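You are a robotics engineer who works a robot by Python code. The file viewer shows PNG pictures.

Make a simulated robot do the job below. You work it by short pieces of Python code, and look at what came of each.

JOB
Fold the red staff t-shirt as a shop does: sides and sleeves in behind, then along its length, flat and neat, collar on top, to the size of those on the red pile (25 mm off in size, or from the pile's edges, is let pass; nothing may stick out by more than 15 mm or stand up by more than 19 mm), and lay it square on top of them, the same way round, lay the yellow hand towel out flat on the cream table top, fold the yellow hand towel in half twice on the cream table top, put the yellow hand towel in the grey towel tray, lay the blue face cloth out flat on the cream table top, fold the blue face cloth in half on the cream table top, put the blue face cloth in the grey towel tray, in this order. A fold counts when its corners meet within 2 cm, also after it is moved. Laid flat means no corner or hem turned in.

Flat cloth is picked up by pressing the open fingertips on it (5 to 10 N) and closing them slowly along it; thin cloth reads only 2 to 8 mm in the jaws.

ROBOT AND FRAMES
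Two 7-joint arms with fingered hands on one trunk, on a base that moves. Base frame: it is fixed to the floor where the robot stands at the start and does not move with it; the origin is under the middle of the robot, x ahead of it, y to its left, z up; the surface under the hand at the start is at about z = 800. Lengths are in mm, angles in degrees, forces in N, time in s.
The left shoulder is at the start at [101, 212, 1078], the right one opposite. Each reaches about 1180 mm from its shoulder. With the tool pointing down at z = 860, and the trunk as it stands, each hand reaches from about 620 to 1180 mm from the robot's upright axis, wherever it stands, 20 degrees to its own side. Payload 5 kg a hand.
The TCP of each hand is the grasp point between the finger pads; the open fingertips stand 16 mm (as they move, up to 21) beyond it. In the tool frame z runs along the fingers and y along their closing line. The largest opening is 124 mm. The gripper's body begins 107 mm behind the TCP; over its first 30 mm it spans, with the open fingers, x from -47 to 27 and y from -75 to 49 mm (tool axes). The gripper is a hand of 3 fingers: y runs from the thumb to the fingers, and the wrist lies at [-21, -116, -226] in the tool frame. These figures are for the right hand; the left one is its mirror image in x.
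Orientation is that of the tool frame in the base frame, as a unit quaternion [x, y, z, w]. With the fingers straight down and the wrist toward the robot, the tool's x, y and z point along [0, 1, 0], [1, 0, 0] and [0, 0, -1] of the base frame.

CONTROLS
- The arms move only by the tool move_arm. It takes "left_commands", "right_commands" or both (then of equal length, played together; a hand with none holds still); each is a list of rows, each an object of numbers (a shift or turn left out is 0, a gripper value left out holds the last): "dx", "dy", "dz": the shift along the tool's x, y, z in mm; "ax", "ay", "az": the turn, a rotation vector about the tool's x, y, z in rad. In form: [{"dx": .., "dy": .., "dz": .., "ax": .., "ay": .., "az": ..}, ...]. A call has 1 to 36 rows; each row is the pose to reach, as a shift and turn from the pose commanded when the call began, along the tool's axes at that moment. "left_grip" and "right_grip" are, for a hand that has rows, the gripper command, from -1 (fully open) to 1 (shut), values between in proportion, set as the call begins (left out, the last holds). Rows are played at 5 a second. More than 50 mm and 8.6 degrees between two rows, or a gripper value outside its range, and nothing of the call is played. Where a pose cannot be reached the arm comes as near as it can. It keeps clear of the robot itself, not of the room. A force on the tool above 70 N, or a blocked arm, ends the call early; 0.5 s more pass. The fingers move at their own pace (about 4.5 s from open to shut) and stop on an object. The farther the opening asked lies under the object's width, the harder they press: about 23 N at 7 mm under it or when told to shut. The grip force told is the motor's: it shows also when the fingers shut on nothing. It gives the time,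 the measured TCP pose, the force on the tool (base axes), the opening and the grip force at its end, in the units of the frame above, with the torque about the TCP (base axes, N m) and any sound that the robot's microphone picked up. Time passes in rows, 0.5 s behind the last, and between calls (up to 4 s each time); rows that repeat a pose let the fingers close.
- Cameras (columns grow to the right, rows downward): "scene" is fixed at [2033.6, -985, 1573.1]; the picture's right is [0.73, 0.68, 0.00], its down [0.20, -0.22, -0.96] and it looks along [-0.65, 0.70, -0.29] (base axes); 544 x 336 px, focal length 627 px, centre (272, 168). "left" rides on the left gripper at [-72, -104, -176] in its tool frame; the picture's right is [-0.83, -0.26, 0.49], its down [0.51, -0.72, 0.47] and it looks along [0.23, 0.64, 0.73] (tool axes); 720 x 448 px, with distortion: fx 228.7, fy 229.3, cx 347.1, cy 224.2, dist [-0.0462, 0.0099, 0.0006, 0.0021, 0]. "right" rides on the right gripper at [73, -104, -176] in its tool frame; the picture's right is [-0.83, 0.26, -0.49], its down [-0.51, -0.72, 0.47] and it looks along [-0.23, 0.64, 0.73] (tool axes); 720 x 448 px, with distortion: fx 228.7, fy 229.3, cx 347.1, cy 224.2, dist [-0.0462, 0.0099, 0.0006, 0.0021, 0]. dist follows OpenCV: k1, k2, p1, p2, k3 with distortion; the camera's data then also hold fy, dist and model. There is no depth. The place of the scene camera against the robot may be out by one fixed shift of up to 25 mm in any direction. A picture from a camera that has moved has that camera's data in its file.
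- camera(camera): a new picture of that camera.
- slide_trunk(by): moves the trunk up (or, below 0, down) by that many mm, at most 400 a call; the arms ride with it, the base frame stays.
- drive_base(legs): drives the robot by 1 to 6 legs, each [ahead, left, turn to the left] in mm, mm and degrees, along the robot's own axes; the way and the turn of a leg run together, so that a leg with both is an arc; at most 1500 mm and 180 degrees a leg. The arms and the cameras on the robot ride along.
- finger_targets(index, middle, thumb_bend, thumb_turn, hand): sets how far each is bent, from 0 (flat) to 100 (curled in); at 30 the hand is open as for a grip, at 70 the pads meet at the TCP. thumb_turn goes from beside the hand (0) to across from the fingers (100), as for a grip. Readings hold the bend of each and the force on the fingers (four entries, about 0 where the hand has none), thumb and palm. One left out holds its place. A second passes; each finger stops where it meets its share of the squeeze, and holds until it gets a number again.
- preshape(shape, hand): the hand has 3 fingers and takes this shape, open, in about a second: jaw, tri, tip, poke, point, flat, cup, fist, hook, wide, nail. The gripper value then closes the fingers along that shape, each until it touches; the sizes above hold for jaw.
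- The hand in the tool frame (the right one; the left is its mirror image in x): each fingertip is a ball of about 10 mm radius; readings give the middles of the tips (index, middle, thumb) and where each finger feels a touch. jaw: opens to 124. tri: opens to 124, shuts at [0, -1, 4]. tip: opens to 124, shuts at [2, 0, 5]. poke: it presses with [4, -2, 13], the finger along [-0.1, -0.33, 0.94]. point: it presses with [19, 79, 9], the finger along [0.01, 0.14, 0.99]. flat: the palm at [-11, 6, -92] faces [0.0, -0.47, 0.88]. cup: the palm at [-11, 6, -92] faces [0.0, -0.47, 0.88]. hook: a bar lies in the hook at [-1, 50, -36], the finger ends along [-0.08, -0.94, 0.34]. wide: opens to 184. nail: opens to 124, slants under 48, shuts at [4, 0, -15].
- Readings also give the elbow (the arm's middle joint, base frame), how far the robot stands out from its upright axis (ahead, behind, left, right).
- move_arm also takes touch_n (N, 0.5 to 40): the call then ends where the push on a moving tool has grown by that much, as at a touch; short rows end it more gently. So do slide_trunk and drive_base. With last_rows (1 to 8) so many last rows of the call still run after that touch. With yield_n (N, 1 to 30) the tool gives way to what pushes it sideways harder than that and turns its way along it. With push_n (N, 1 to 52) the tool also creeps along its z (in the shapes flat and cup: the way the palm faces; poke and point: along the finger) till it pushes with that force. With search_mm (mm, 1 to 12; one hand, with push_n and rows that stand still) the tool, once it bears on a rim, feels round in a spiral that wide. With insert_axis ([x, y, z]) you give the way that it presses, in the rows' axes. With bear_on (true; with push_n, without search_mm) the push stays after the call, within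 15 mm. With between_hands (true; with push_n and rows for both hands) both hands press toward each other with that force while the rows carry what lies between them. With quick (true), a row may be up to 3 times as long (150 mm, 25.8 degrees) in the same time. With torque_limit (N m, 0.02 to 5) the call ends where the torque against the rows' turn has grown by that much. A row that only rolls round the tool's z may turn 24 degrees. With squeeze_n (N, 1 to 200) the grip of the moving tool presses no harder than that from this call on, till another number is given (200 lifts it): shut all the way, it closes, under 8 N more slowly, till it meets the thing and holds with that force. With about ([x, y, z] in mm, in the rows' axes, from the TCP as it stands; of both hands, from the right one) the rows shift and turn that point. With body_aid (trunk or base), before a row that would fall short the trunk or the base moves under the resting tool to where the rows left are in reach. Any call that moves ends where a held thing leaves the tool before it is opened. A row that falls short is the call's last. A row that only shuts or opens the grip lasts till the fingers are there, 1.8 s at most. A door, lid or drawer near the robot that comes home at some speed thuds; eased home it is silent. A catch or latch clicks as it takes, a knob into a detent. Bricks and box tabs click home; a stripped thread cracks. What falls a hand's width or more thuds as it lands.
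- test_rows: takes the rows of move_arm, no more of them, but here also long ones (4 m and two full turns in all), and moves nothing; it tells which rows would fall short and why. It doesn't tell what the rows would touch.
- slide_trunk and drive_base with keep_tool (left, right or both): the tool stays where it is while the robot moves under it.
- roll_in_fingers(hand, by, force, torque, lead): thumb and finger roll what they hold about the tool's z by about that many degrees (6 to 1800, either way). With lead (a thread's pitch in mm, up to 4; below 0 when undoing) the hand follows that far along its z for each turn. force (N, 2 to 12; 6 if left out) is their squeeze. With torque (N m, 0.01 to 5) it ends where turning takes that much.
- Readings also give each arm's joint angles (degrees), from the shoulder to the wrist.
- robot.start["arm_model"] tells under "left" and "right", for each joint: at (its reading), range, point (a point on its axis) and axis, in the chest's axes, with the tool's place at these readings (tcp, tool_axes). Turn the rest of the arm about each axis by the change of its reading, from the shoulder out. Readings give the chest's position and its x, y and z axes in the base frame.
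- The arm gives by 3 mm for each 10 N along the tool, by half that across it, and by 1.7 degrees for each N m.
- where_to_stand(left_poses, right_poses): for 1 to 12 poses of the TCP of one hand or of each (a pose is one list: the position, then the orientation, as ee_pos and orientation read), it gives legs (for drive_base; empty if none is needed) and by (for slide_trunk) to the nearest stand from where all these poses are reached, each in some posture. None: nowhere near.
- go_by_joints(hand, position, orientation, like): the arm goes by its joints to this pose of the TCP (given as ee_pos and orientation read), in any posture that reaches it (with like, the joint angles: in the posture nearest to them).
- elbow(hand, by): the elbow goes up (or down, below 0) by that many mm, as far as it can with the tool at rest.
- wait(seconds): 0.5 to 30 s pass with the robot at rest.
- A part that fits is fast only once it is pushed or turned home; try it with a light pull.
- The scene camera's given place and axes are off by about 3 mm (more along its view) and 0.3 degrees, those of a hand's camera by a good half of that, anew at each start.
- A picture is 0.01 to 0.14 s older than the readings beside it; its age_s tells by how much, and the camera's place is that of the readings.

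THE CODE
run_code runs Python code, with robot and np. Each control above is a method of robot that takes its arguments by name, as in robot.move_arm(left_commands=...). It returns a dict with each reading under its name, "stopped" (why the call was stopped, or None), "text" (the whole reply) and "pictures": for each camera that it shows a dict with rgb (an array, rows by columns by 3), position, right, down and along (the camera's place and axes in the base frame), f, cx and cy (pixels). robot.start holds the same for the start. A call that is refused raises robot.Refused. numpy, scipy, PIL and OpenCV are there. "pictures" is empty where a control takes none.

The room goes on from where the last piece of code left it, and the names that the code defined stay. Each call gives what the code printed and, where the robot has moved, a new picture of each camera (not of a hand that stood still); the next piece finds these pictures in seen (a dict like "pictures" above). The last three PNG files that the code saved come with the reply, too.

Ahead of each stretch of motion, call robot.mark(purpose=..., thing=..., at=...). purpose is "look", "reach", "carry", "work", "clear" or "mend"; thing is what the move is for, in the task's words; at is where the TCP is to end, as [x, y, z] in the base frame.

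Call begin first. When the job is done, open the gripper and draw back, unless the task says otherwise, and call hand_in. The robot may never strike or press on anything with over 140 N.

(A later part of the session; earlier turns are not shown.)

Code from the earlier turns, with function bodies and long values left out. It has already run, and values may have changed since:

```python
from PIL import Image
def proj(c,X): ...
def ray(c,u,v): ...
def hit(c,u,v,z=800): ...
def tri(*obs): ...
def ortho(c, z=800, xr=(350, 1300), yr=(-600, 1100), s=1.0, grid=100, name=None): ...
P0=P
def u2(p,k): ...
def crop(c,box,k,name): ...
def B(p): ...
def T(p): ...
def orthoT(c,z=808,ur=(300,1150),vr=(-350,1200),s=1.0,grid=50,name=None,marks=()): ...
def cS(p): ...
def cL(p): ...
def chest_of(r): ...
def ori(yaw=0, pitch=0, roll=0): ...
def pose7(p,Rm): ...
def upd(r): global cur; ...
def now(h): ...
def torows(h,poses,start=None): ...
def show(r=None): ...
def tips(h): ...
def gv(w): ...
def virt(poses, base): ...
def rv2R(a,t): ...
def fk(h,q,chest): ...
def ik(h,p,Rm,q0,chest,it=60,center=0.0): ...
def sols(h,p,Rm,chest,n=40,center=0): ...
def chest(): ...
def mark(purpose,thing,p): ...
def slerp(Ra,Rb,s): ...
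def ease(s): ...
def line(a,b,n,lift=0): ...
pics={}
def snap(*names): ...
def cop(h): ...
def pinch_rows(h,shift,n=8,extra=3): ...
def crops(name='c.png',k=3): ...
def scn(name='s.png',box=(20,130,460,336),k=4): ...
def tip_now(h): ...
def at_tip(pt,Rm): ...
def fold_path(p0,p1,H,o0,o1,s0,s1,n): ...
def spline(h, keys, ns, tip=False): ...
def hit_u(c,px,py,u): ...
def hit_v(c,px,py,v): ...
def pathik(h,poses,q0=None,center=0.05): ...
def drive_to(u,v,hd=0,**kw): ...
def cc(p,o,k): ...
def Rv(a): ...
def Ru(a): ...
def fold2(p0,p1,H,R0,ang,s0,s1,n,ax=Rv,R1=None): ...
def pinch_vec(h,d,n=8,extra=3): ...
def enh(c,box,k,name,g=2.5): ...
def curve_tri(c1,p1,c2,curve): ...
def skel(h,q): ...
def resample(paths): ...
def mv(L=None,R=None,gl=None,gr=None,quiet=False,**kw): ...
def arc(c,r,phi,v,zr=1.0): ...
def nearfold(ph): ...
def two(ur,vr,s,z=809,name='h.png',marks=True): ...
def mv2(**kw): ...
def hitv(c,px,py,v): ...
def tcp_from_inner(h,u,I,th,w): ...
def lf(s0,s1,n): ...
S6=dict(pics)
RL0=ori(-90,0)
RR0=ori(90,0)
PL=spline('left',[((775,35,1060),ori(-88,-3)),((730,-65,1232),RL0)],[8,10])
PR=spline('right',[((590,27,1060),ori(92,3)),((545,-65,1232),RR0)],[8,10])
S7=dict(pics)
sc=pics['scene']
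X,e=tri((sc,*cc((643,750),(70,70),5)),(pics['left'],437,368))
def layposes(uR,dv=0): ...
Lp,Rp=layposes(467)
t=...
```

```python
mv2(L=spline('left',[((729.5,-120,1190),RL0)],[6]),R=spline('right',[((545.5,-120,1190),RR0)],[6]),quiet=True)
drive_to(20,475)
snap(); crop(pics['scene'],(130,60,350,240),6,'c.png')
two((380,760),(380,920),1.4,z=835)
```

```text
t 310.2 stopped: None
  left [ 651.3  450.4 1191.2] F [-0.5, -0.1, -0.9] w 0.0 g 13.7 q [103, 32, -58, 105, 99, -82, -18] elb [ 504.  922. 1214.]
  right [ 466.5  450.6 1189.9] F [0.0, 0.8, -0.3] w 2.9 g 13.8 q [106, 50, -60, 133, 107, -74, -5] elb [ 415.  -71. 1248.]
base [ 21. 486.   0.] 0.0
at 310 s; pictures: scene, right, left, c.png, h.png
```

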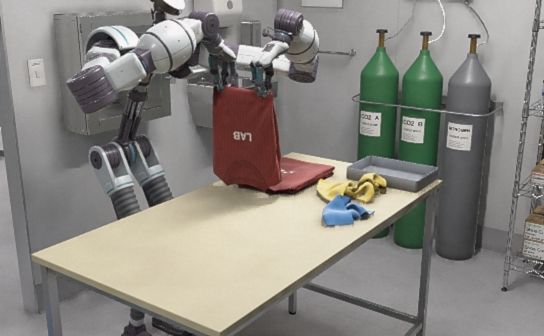

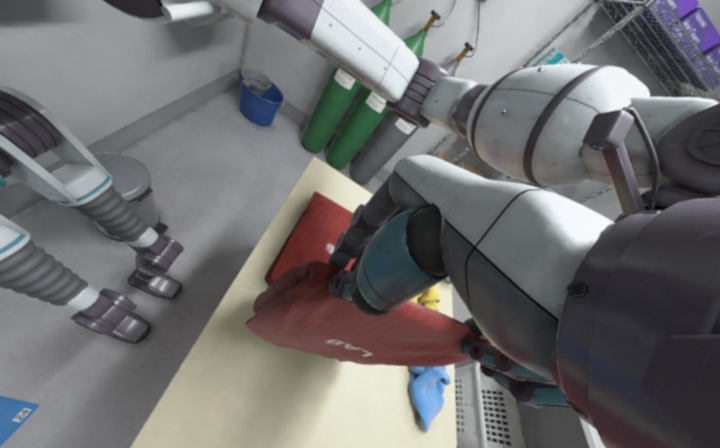

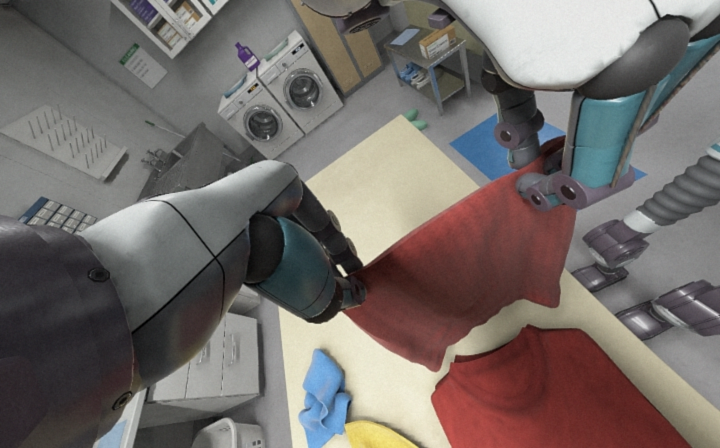

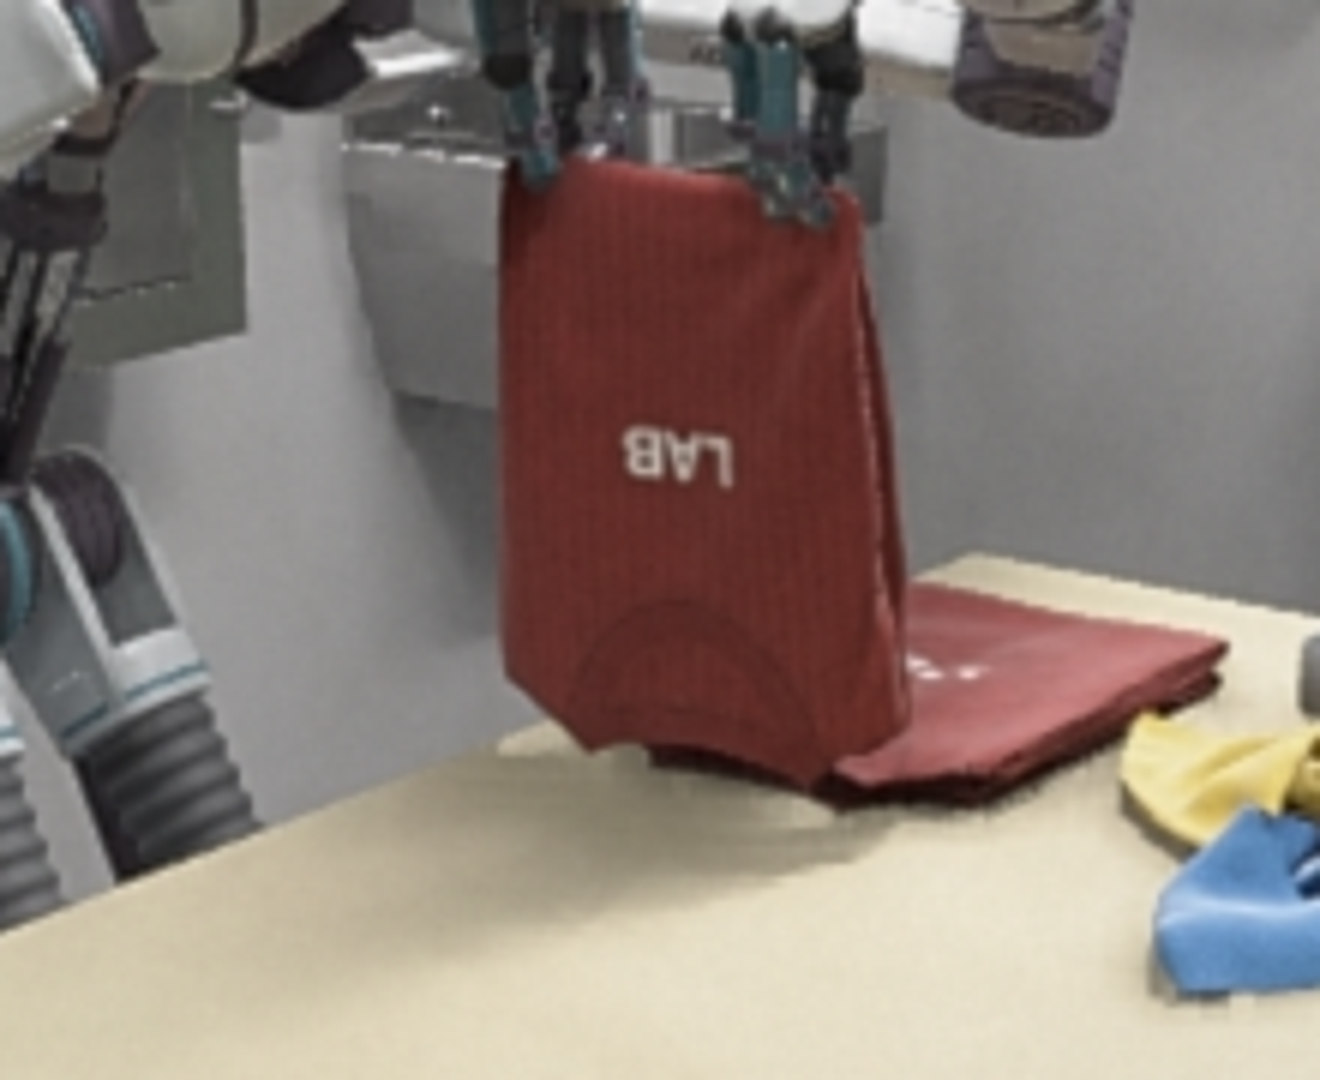

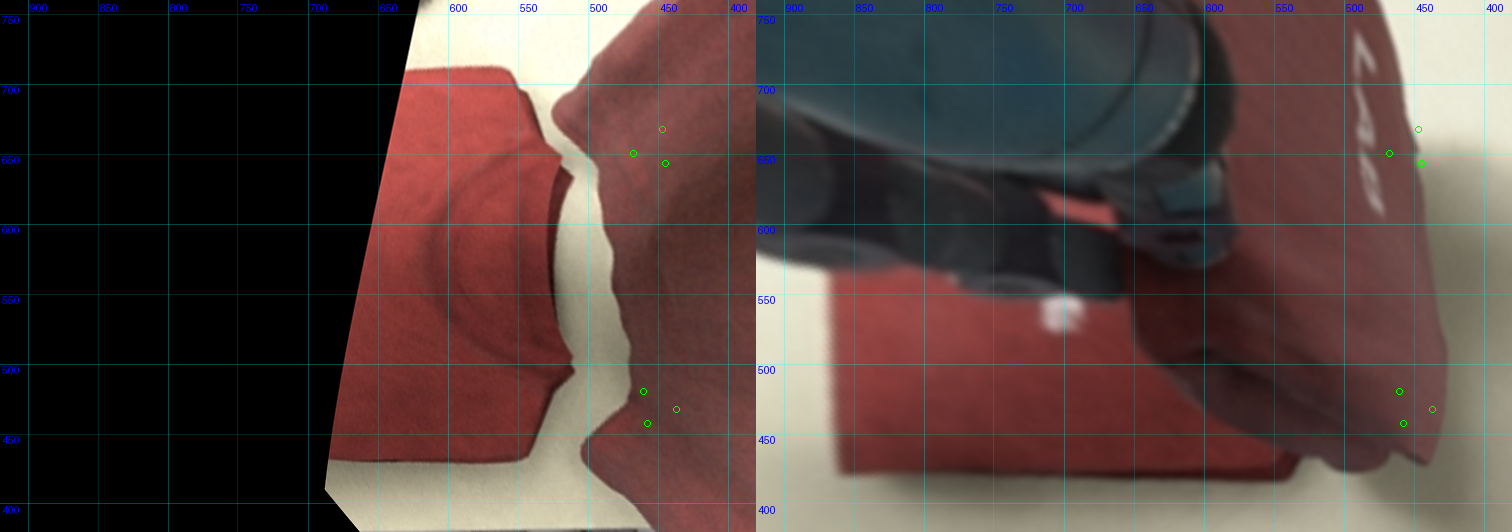

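```python
S8=dict(pics)
a=orthoT(pics['left'],835,(380,760),(470,900),1.8); b=orthoT(P0['scene'],838,(380,760),(470,900),1.8)
I=Image.new('RGB',(a.width*2,a.height)); I.paste(a,(0,0)); I.paste(b,(a.width,0)); I.save('h.png')
crop(pics['left'],(410,280,720,448),4,'a.png')
a=orthoT(S6['right'],838,(380,760),(470,900),1.8); b=orthoT(S7['right'],838,(380,760),(470,900),1.8)
I=Image.new('RGB',(a.width*2,a.height)); I.paste(a,(0,0)); I.paste(b,(a.width,0)); I.save('o.png')
```

```text
at 310 s; pictures: h.png, a.png, o.png
```

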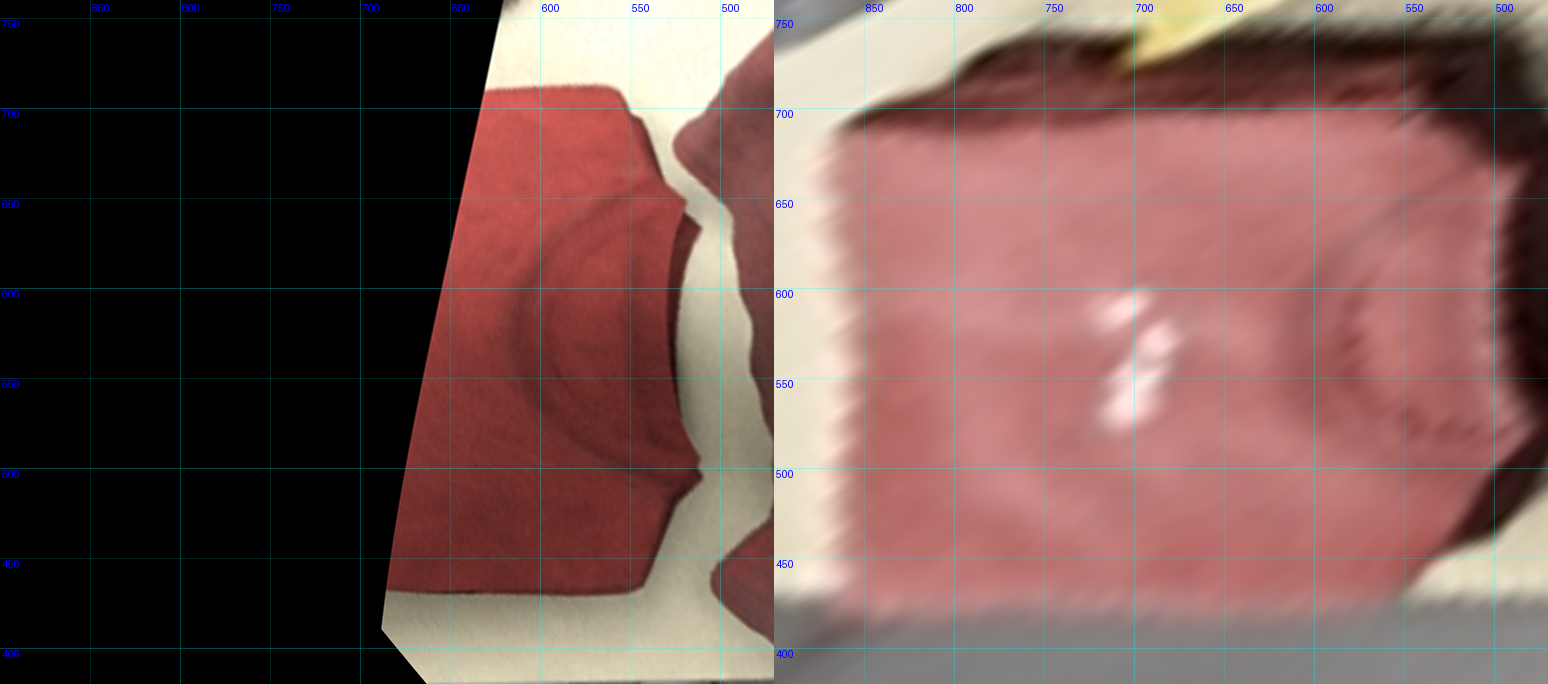

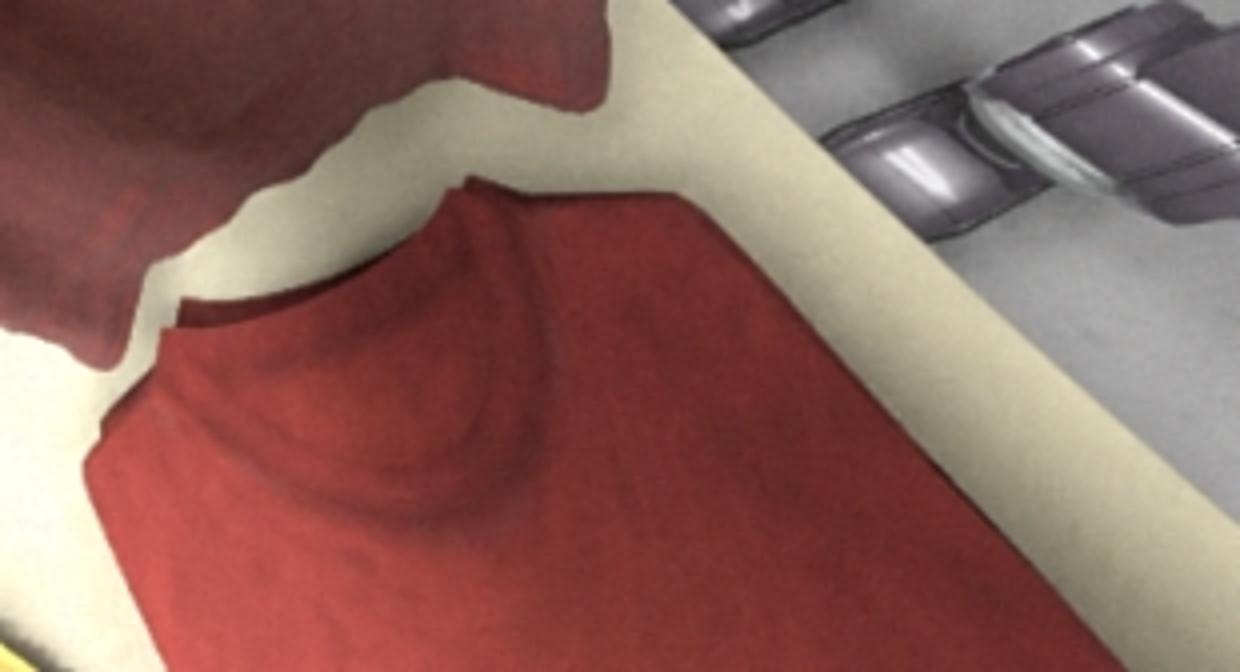

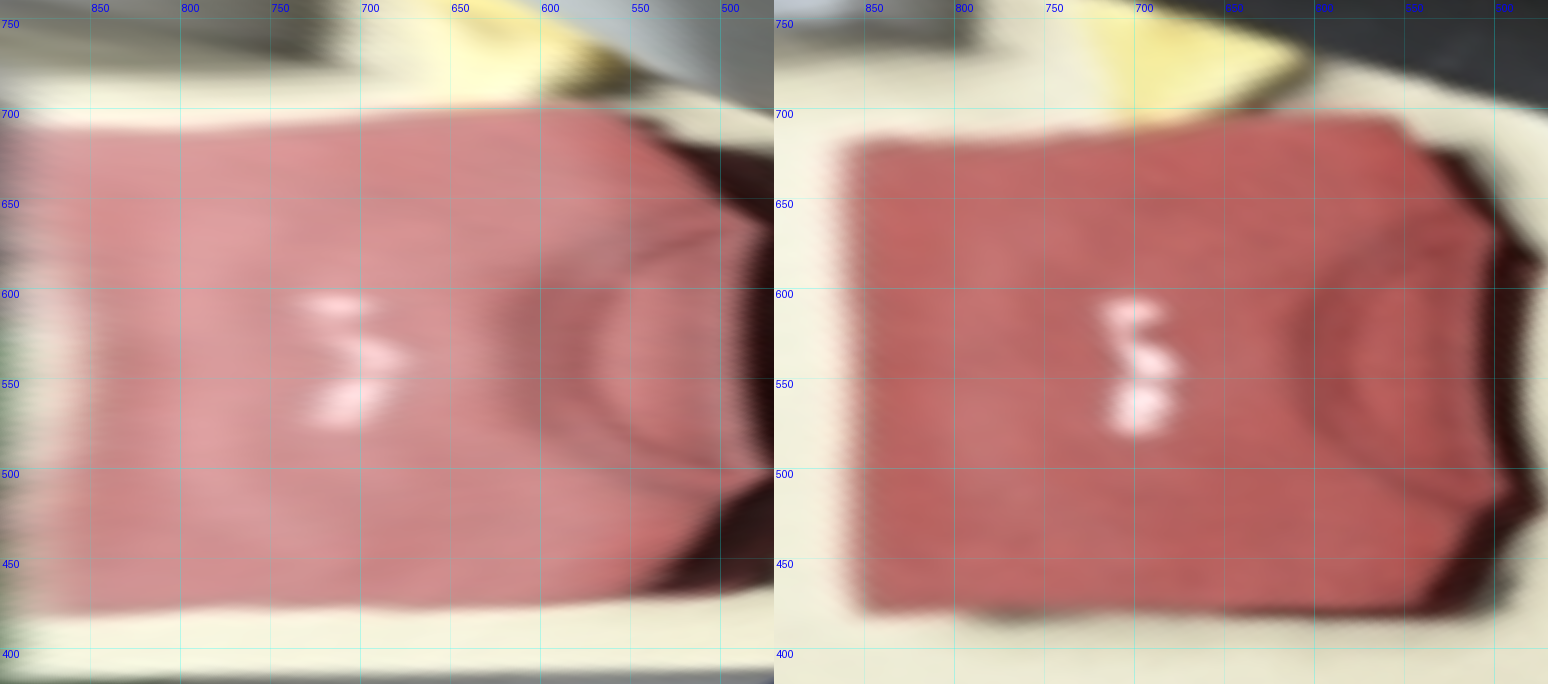

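```python
def LK(K): return [at_tip((u+185,v,z),ori(-90,a)) for u,v,z,a in K],[at_tip((u,v,z),ori(90,-a)) for u,v,z,a in K]
kl,kr=LK([(472,463,1137,0),(473,520,1130,0),(472,600,1092,4),(470,670,1035,10)])
PL=spline('left',kl,[5,5,5,5]); PR=spline('right',kr,[5,5,5,5])
mv2(L=PL,R=PR)
snap(); crop(pics['scene'],(190,70,370,220),8,'c.png')
two((380,760),(380,920),1.4,z=845)
```

```text
t 316.2 stopped: None
  left [ 655.2  670.7 1046.8] F [-0.7, -0.5, -1.2] w 0.0 g 13.7 q [80, 57, -49, 107, 110, -74, -48] elb [ 335. 1081. 1138.]
  right [ 470.3  670.8 1046.5] F [0.0, 0.3, -0.2] w 2.9 g 14.1 q [105, 17, -80, 120, 81, -74, 12] elb [ 545.  163. 1208.]
at 316 s; pictures: scene, right, left, c.png, h.png
```

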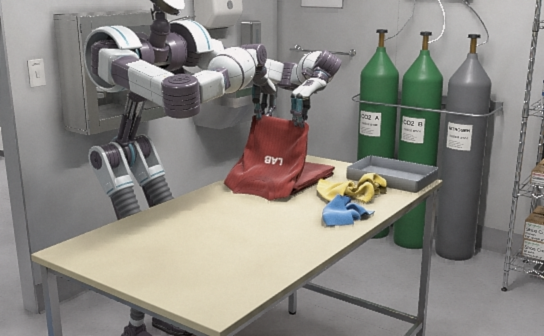

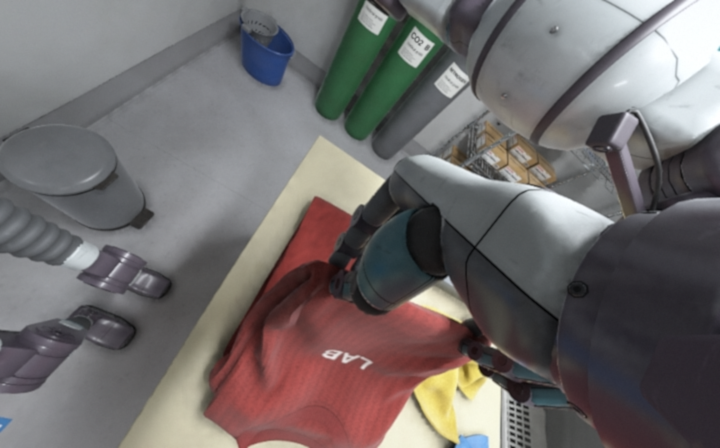

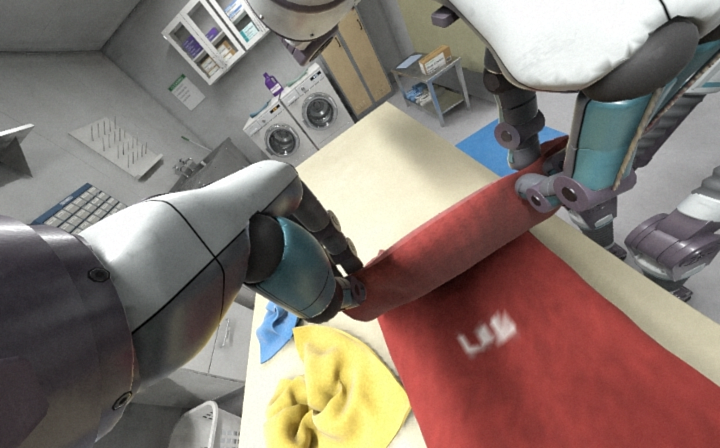

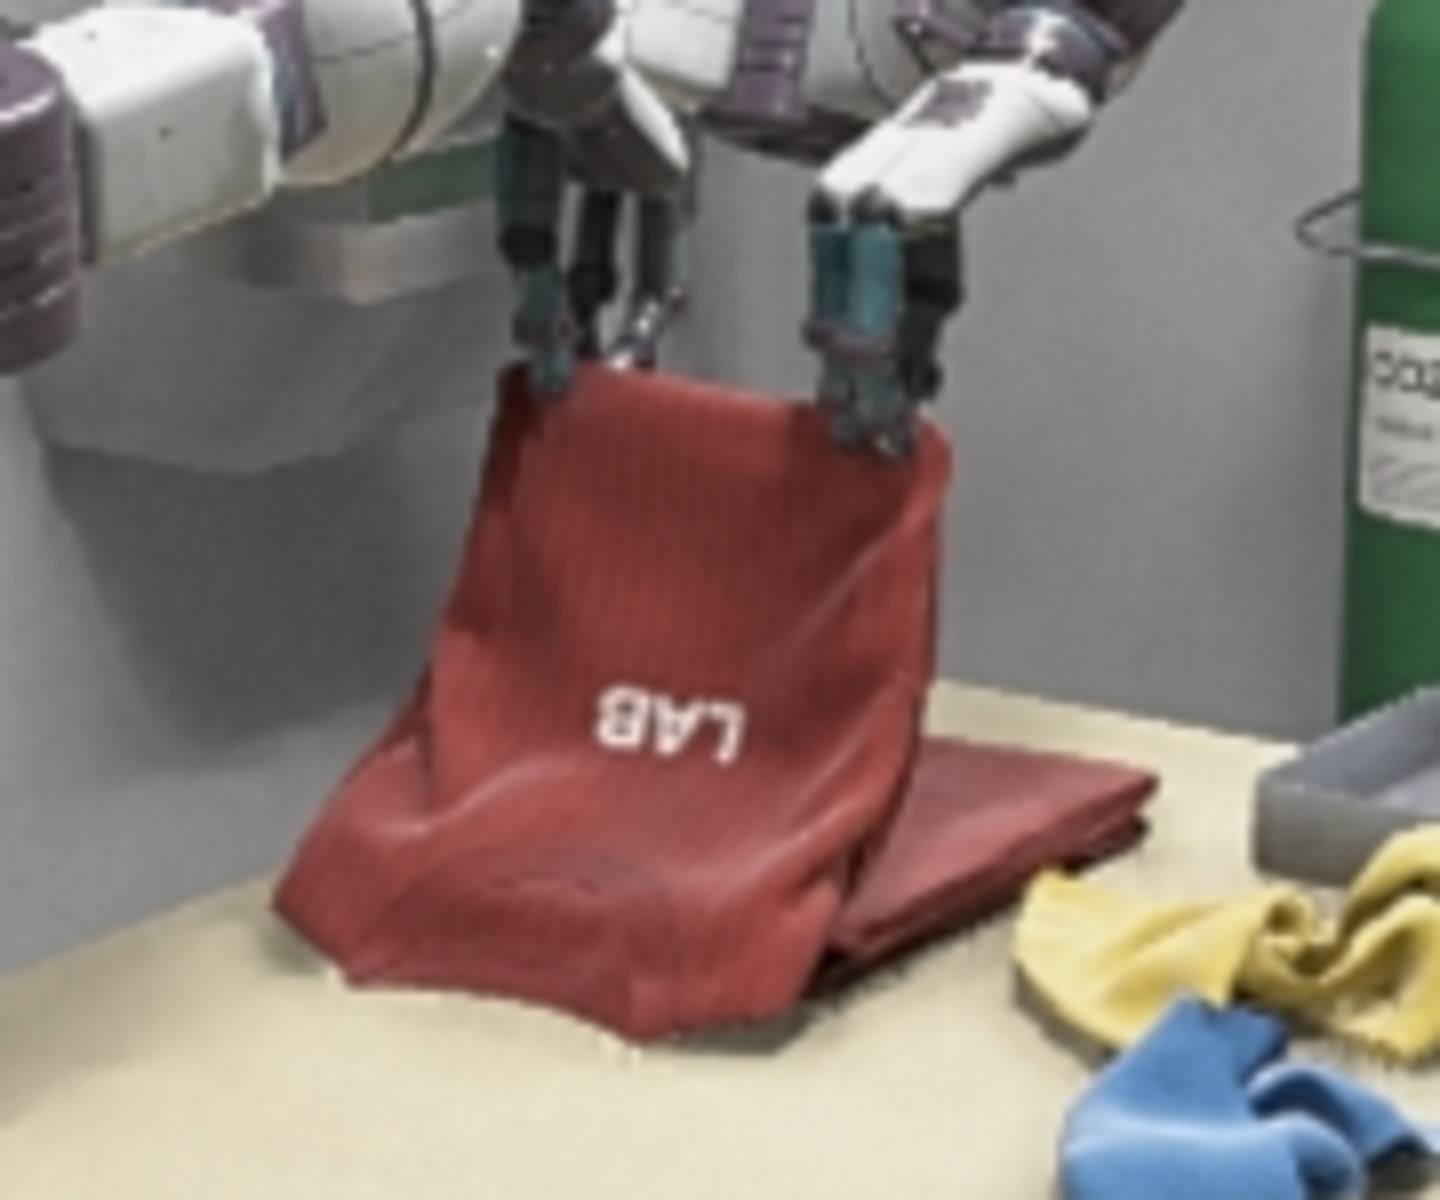

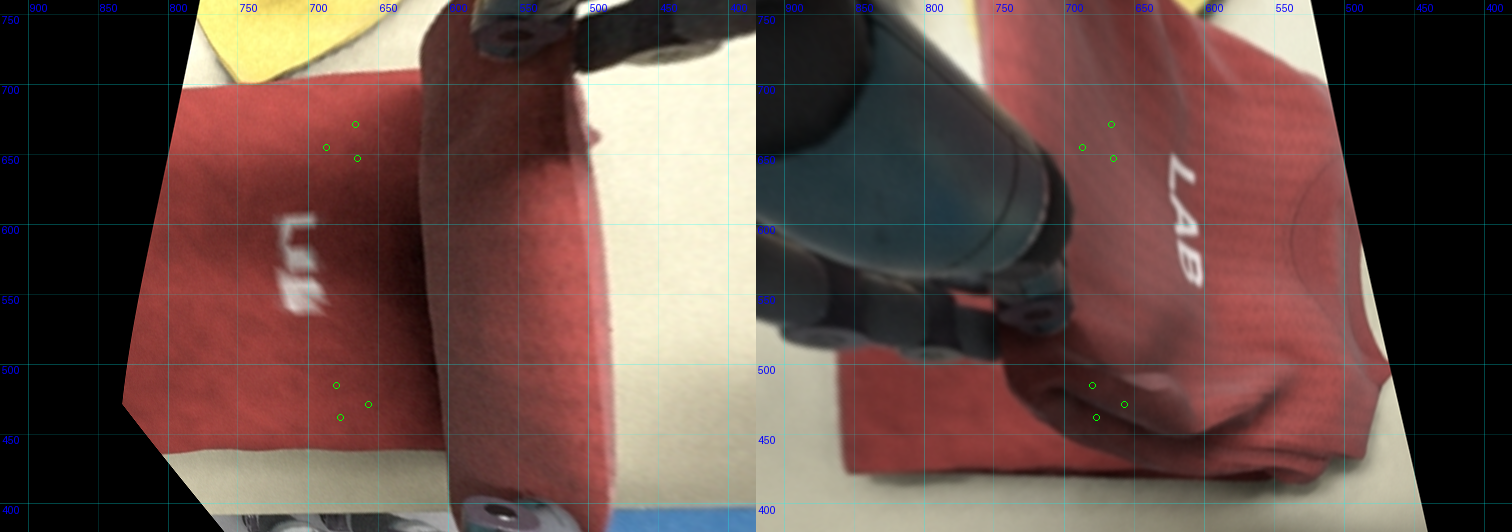

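```python
kl,kr=LK([(469,730,1025,14),(467,775,975,20)])
PL=spline('left',kl,[5,5]); PR=spline('right',kr,[5,5])
mv2(L=PL,R=PR)
snap(); crop(pics['scene'],(190,70,370,220),8,'c.png')
two((380,760),(380,920),1.4,z=845)
```

```text
t 321.2 stopped: None
  left [651.8 779.4 984.4] F [-0.8, -0.1, -1.1] w 0.0 g 13.5 q [67, 65, -43, 98, 126, -72, -72] elb [ 258. 1119. 1127.]
  right [467.4 779.6 985.9] F [0.1, 0.1, 0.1] w 2.9 g 14.2 q [105, 0, -87, 104, 78, -78, 14] elb [ 556.  310. 1205.]
at 321 s; pictures: scene, right, left, c.png, h.png
```

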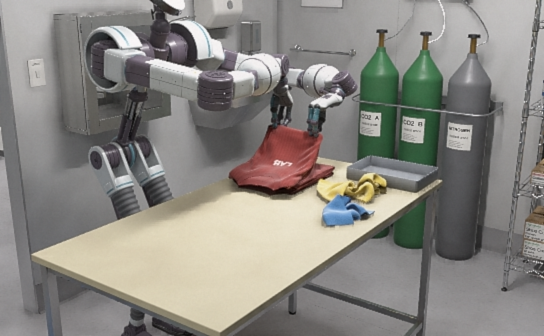

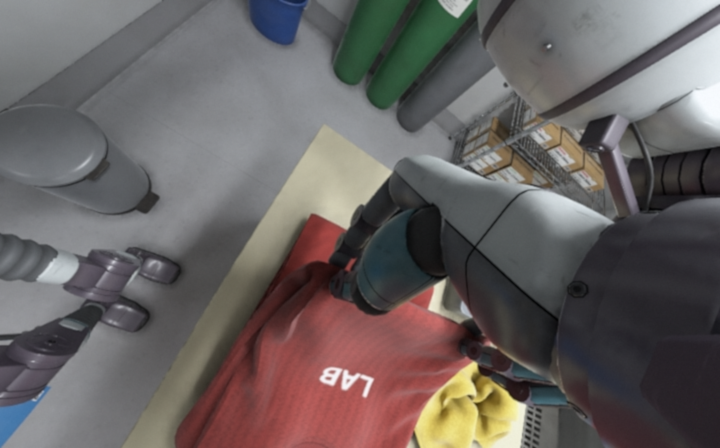

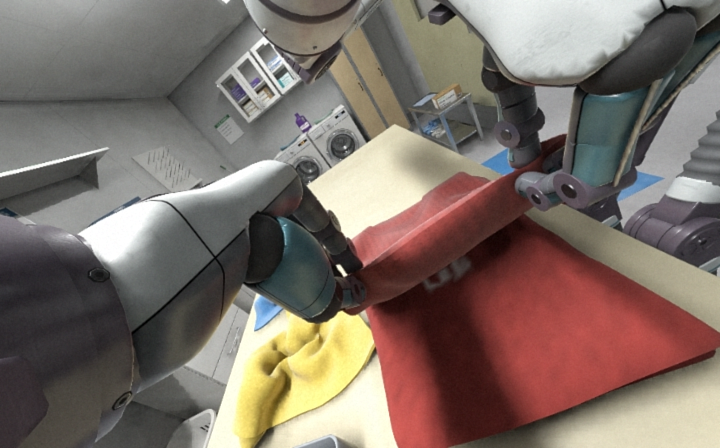

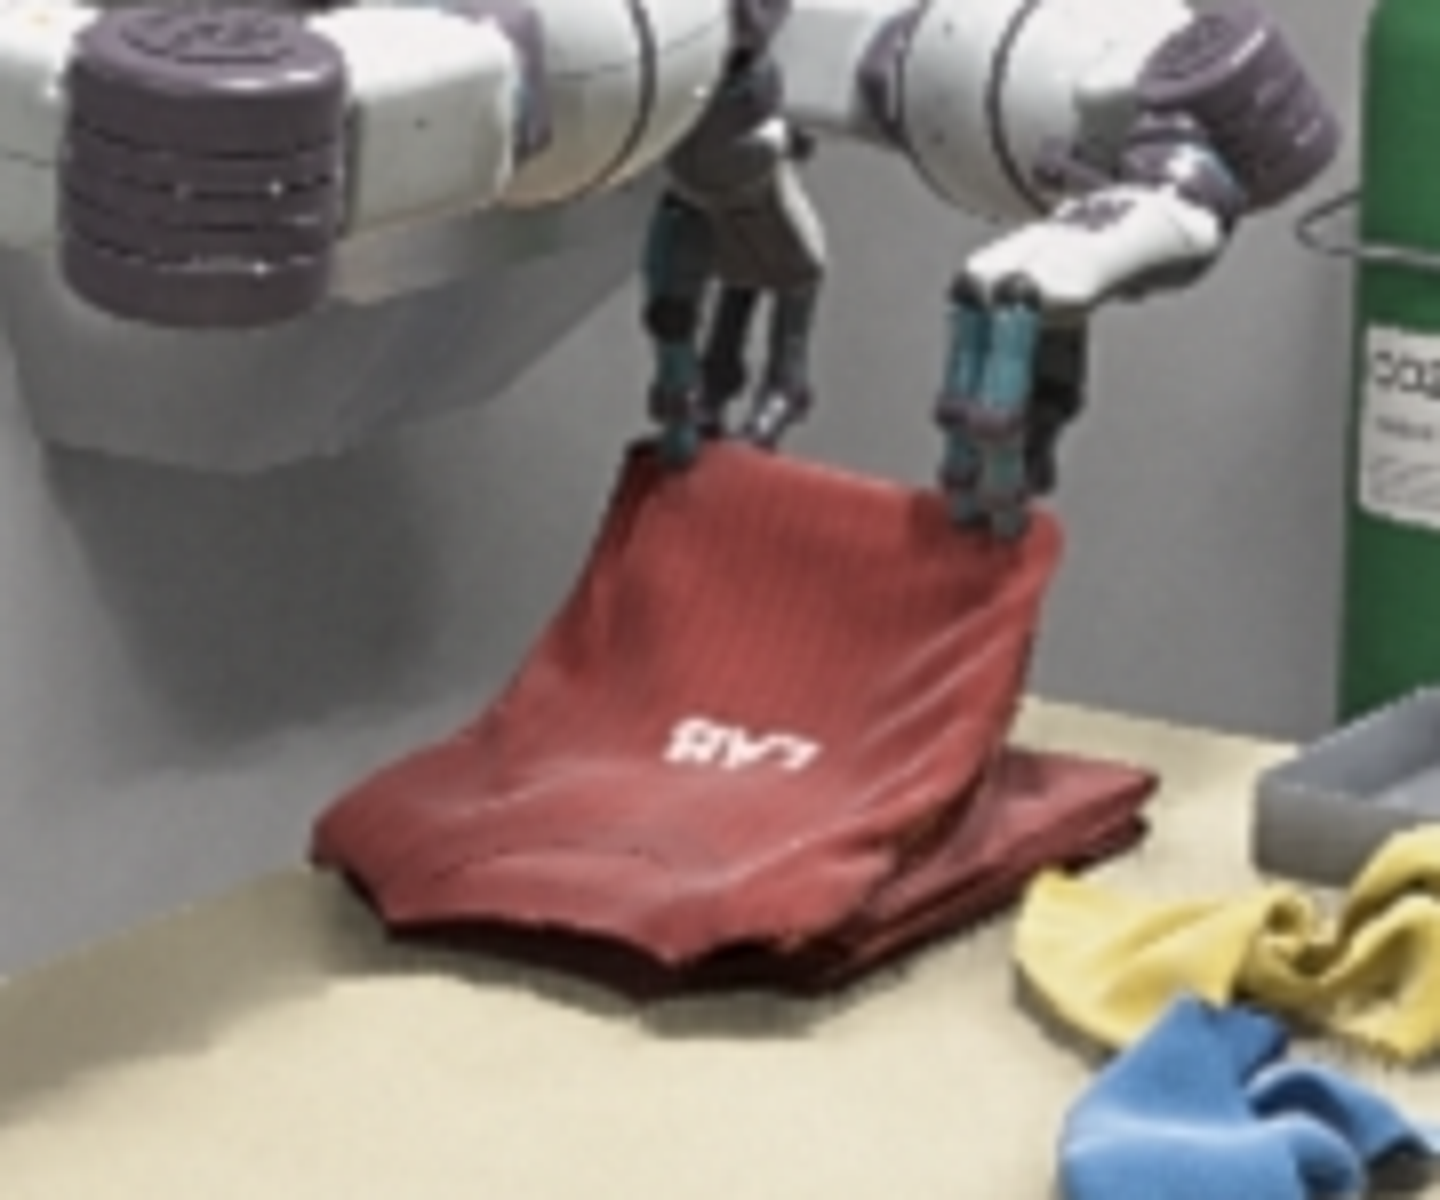

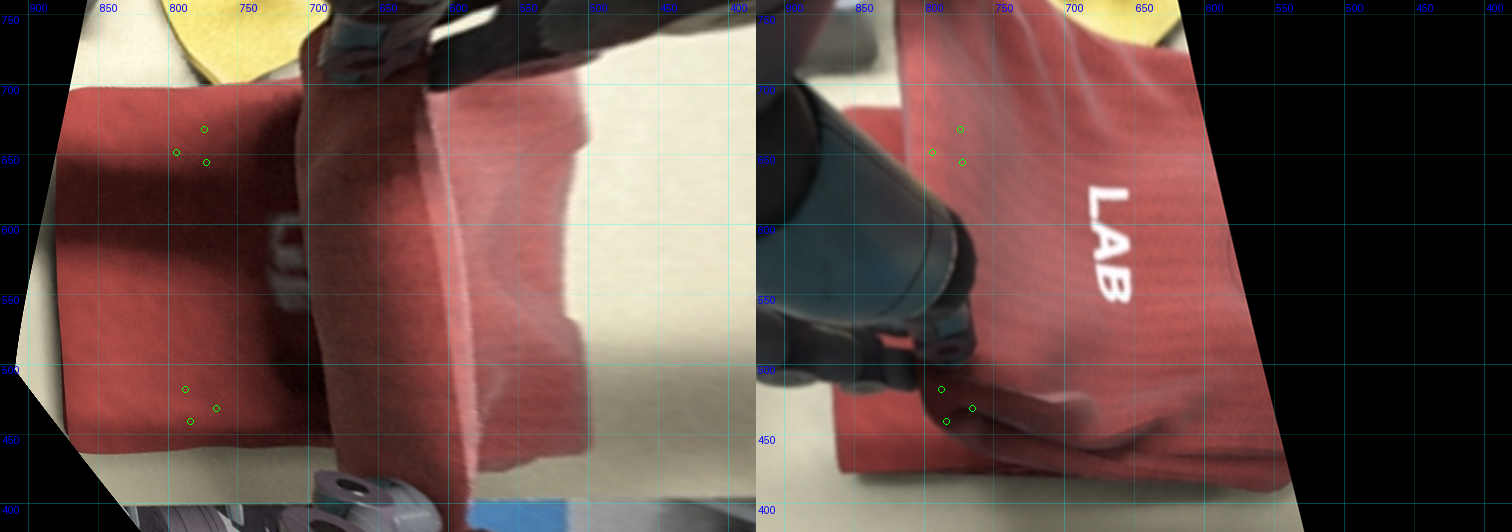

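```python
kl,kr=LK([(466,828,915,29),(465,856,866,38)])
PL=spline('left',kl,[5,5]); PR=spline('right',kr,[5,5])
t=robot.test_rows(left_commands=torows('left',PL),right_commands=torows('right',PR)); print(t['text'])
mv2(L=PL,R=PR)
snap(); crop(pics['scene'],(210,100,370,220),9,'c.png')
two((380,760),(460,940),1.5,z=855)
```

```text
every row is in reach
left fingertips at the last pose, as now bent (base frame): [[529.0, 929.0, 876.0], [552.0, 934.0, 875.0], [533.0, 948.0, 863.0]]
right fingertips at the last pose, as now bent (base frame): [[344.0, 916.0, 868.0], [367.0, 922.0, 867.0], [356.0, 902.0, 882.0]]
t 328.0 stopped: None
  left [649.5 862.7 876.4] F [-1.2, -0.4, -1.1] w 0.0 g 13.9 q [55, 61, -39, 77, 143, -82, -98] elb [ 237. 1104. 1074.]
  right [465.2 862.7 875.4] F [0.4, -0.2, 0.9] w 2.9 g 14.4 q [97, -20, -93, 76, 74, -90, 6] elb [ 501.  470. 1145.]
at 328 s; pictures: scene, right, left, c.png, h.png
```

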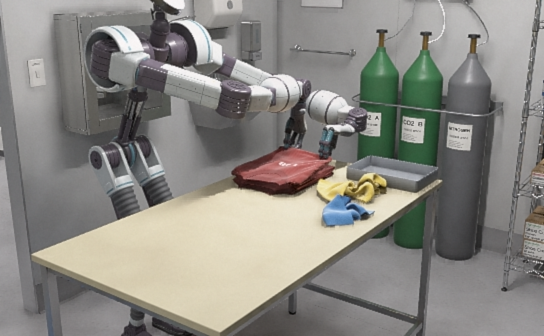

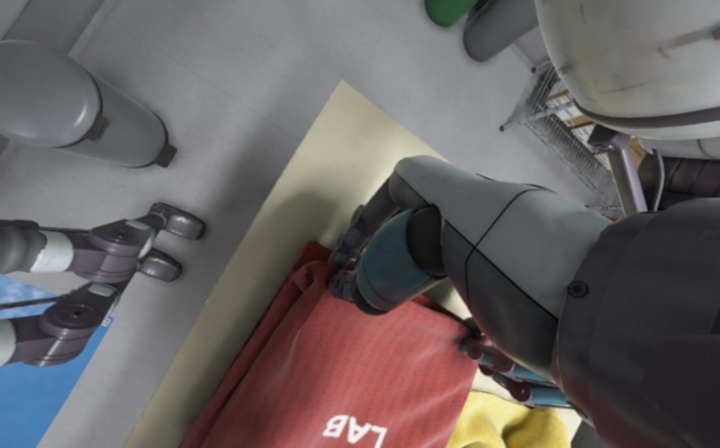

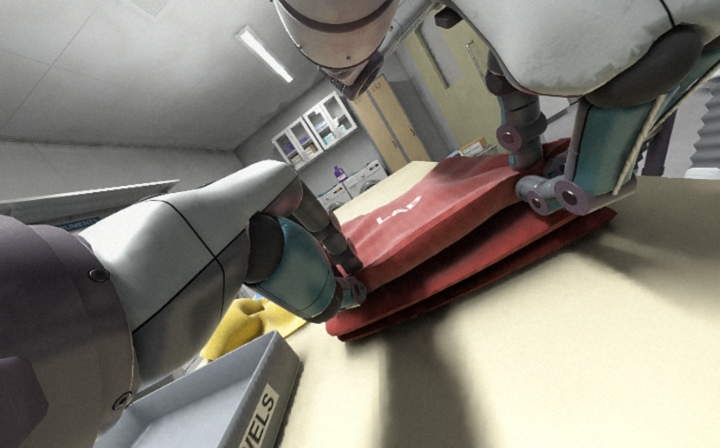

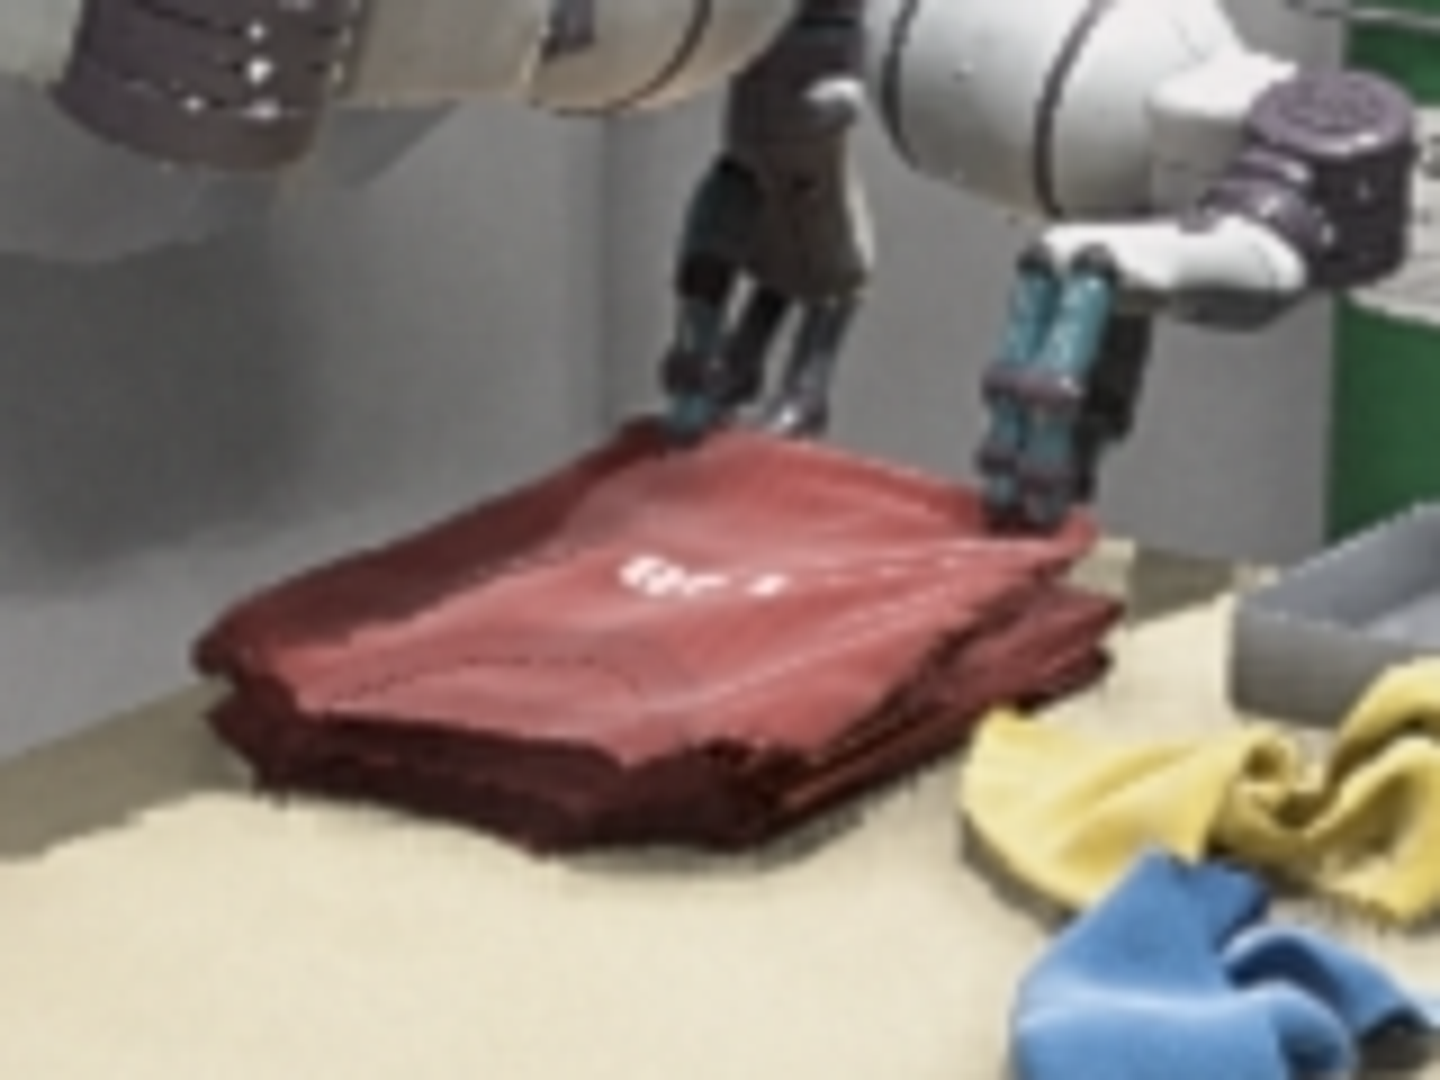

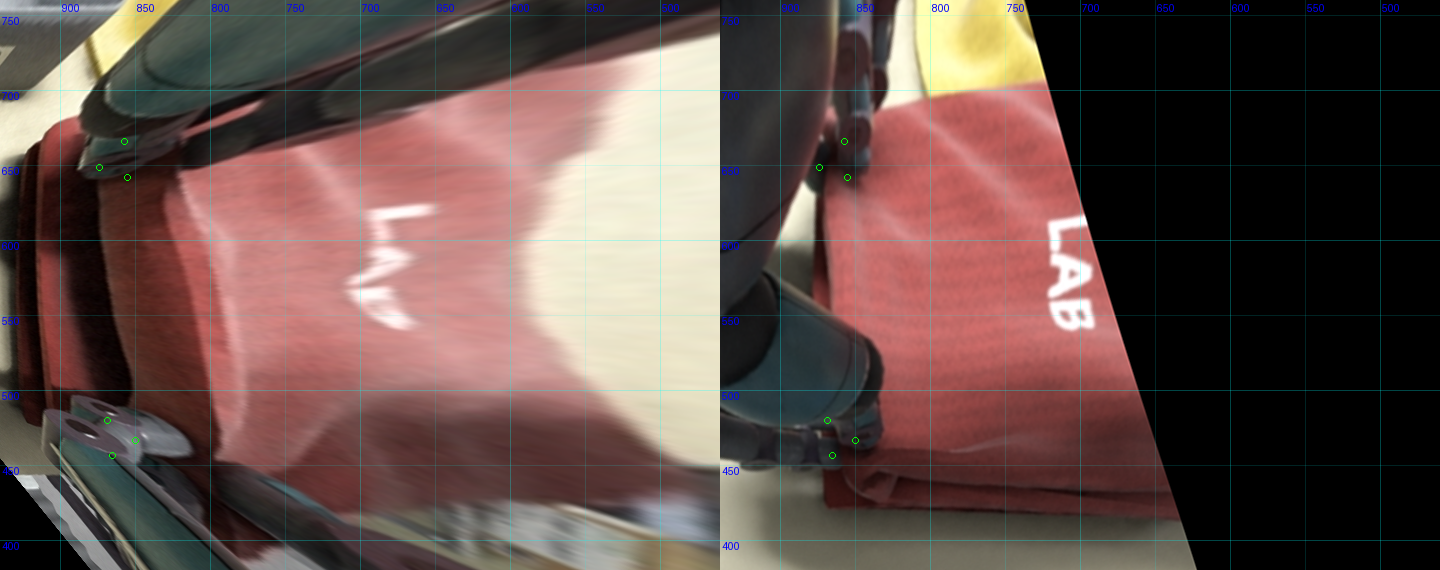

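```python
mark('clear','red staff t-shirt',(649,890,960))
kl=[at_tip((650,858,860),ori(-90,38)),at_tip((650,862,860),ori(-90,36)),at_tip((650,896,872),ori(-90,26)),at_tip((650,870,975),ori(-90,0))]
kr=[at_tip((464,857,859),ori(90,-36)),at_tip((464,861,859),ori(90,-34)),at_tip((464,896,872),ori(90,-20)),at_tip((464,870,975),ori(90,0))]
PL=spline('left',kl,[1,3,4,6]); PR=spline('right',kr,[1,3,4,6])
t=robot.test_rows(left_commands=torows('left',PL),right_commands=torows('right',PR)); print(t['text'])
mv(L=PL,R=PR,gl=gv(24),gr=gv(24))
snap(); S9=dict(pics); crop(pics['scene'],(210,120,370,220),9,'c.png')
two((380,760),(460,940),1.5,z=860)
```

```text
every row is in reach
left fingertips at the last pose, as now bent (base frame): [[528.0, 938.0, 982.0], [551.0, 943.0, 982.0], [532.0, 962.0, 983.0]]
right fingertips at the last pose, as now bent (base frame): [[341.0, 927.0, 983.0], [365.0, 933.0, 984.0], [354.0, 908.0, 985.0]]
t 331.7 stopped: None
  left [649.7 870.8 986.9] F [-0.1, -0.2, -0.4] w 24.9 g 0.1 q [74, 68, -46, 98, 111, -82, -66] elb [ 255. 1132. 1163.]
  right [464.  869.9 987.7] F [-0.1, 0.5, 0.4] w 25.1 g 0.0 q [100, -1, -85, 103, 69, -62, 14] elb [ 547.  318. 1162.]
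at 332 s; pictures: scene, right, left, c.png, h.png
```

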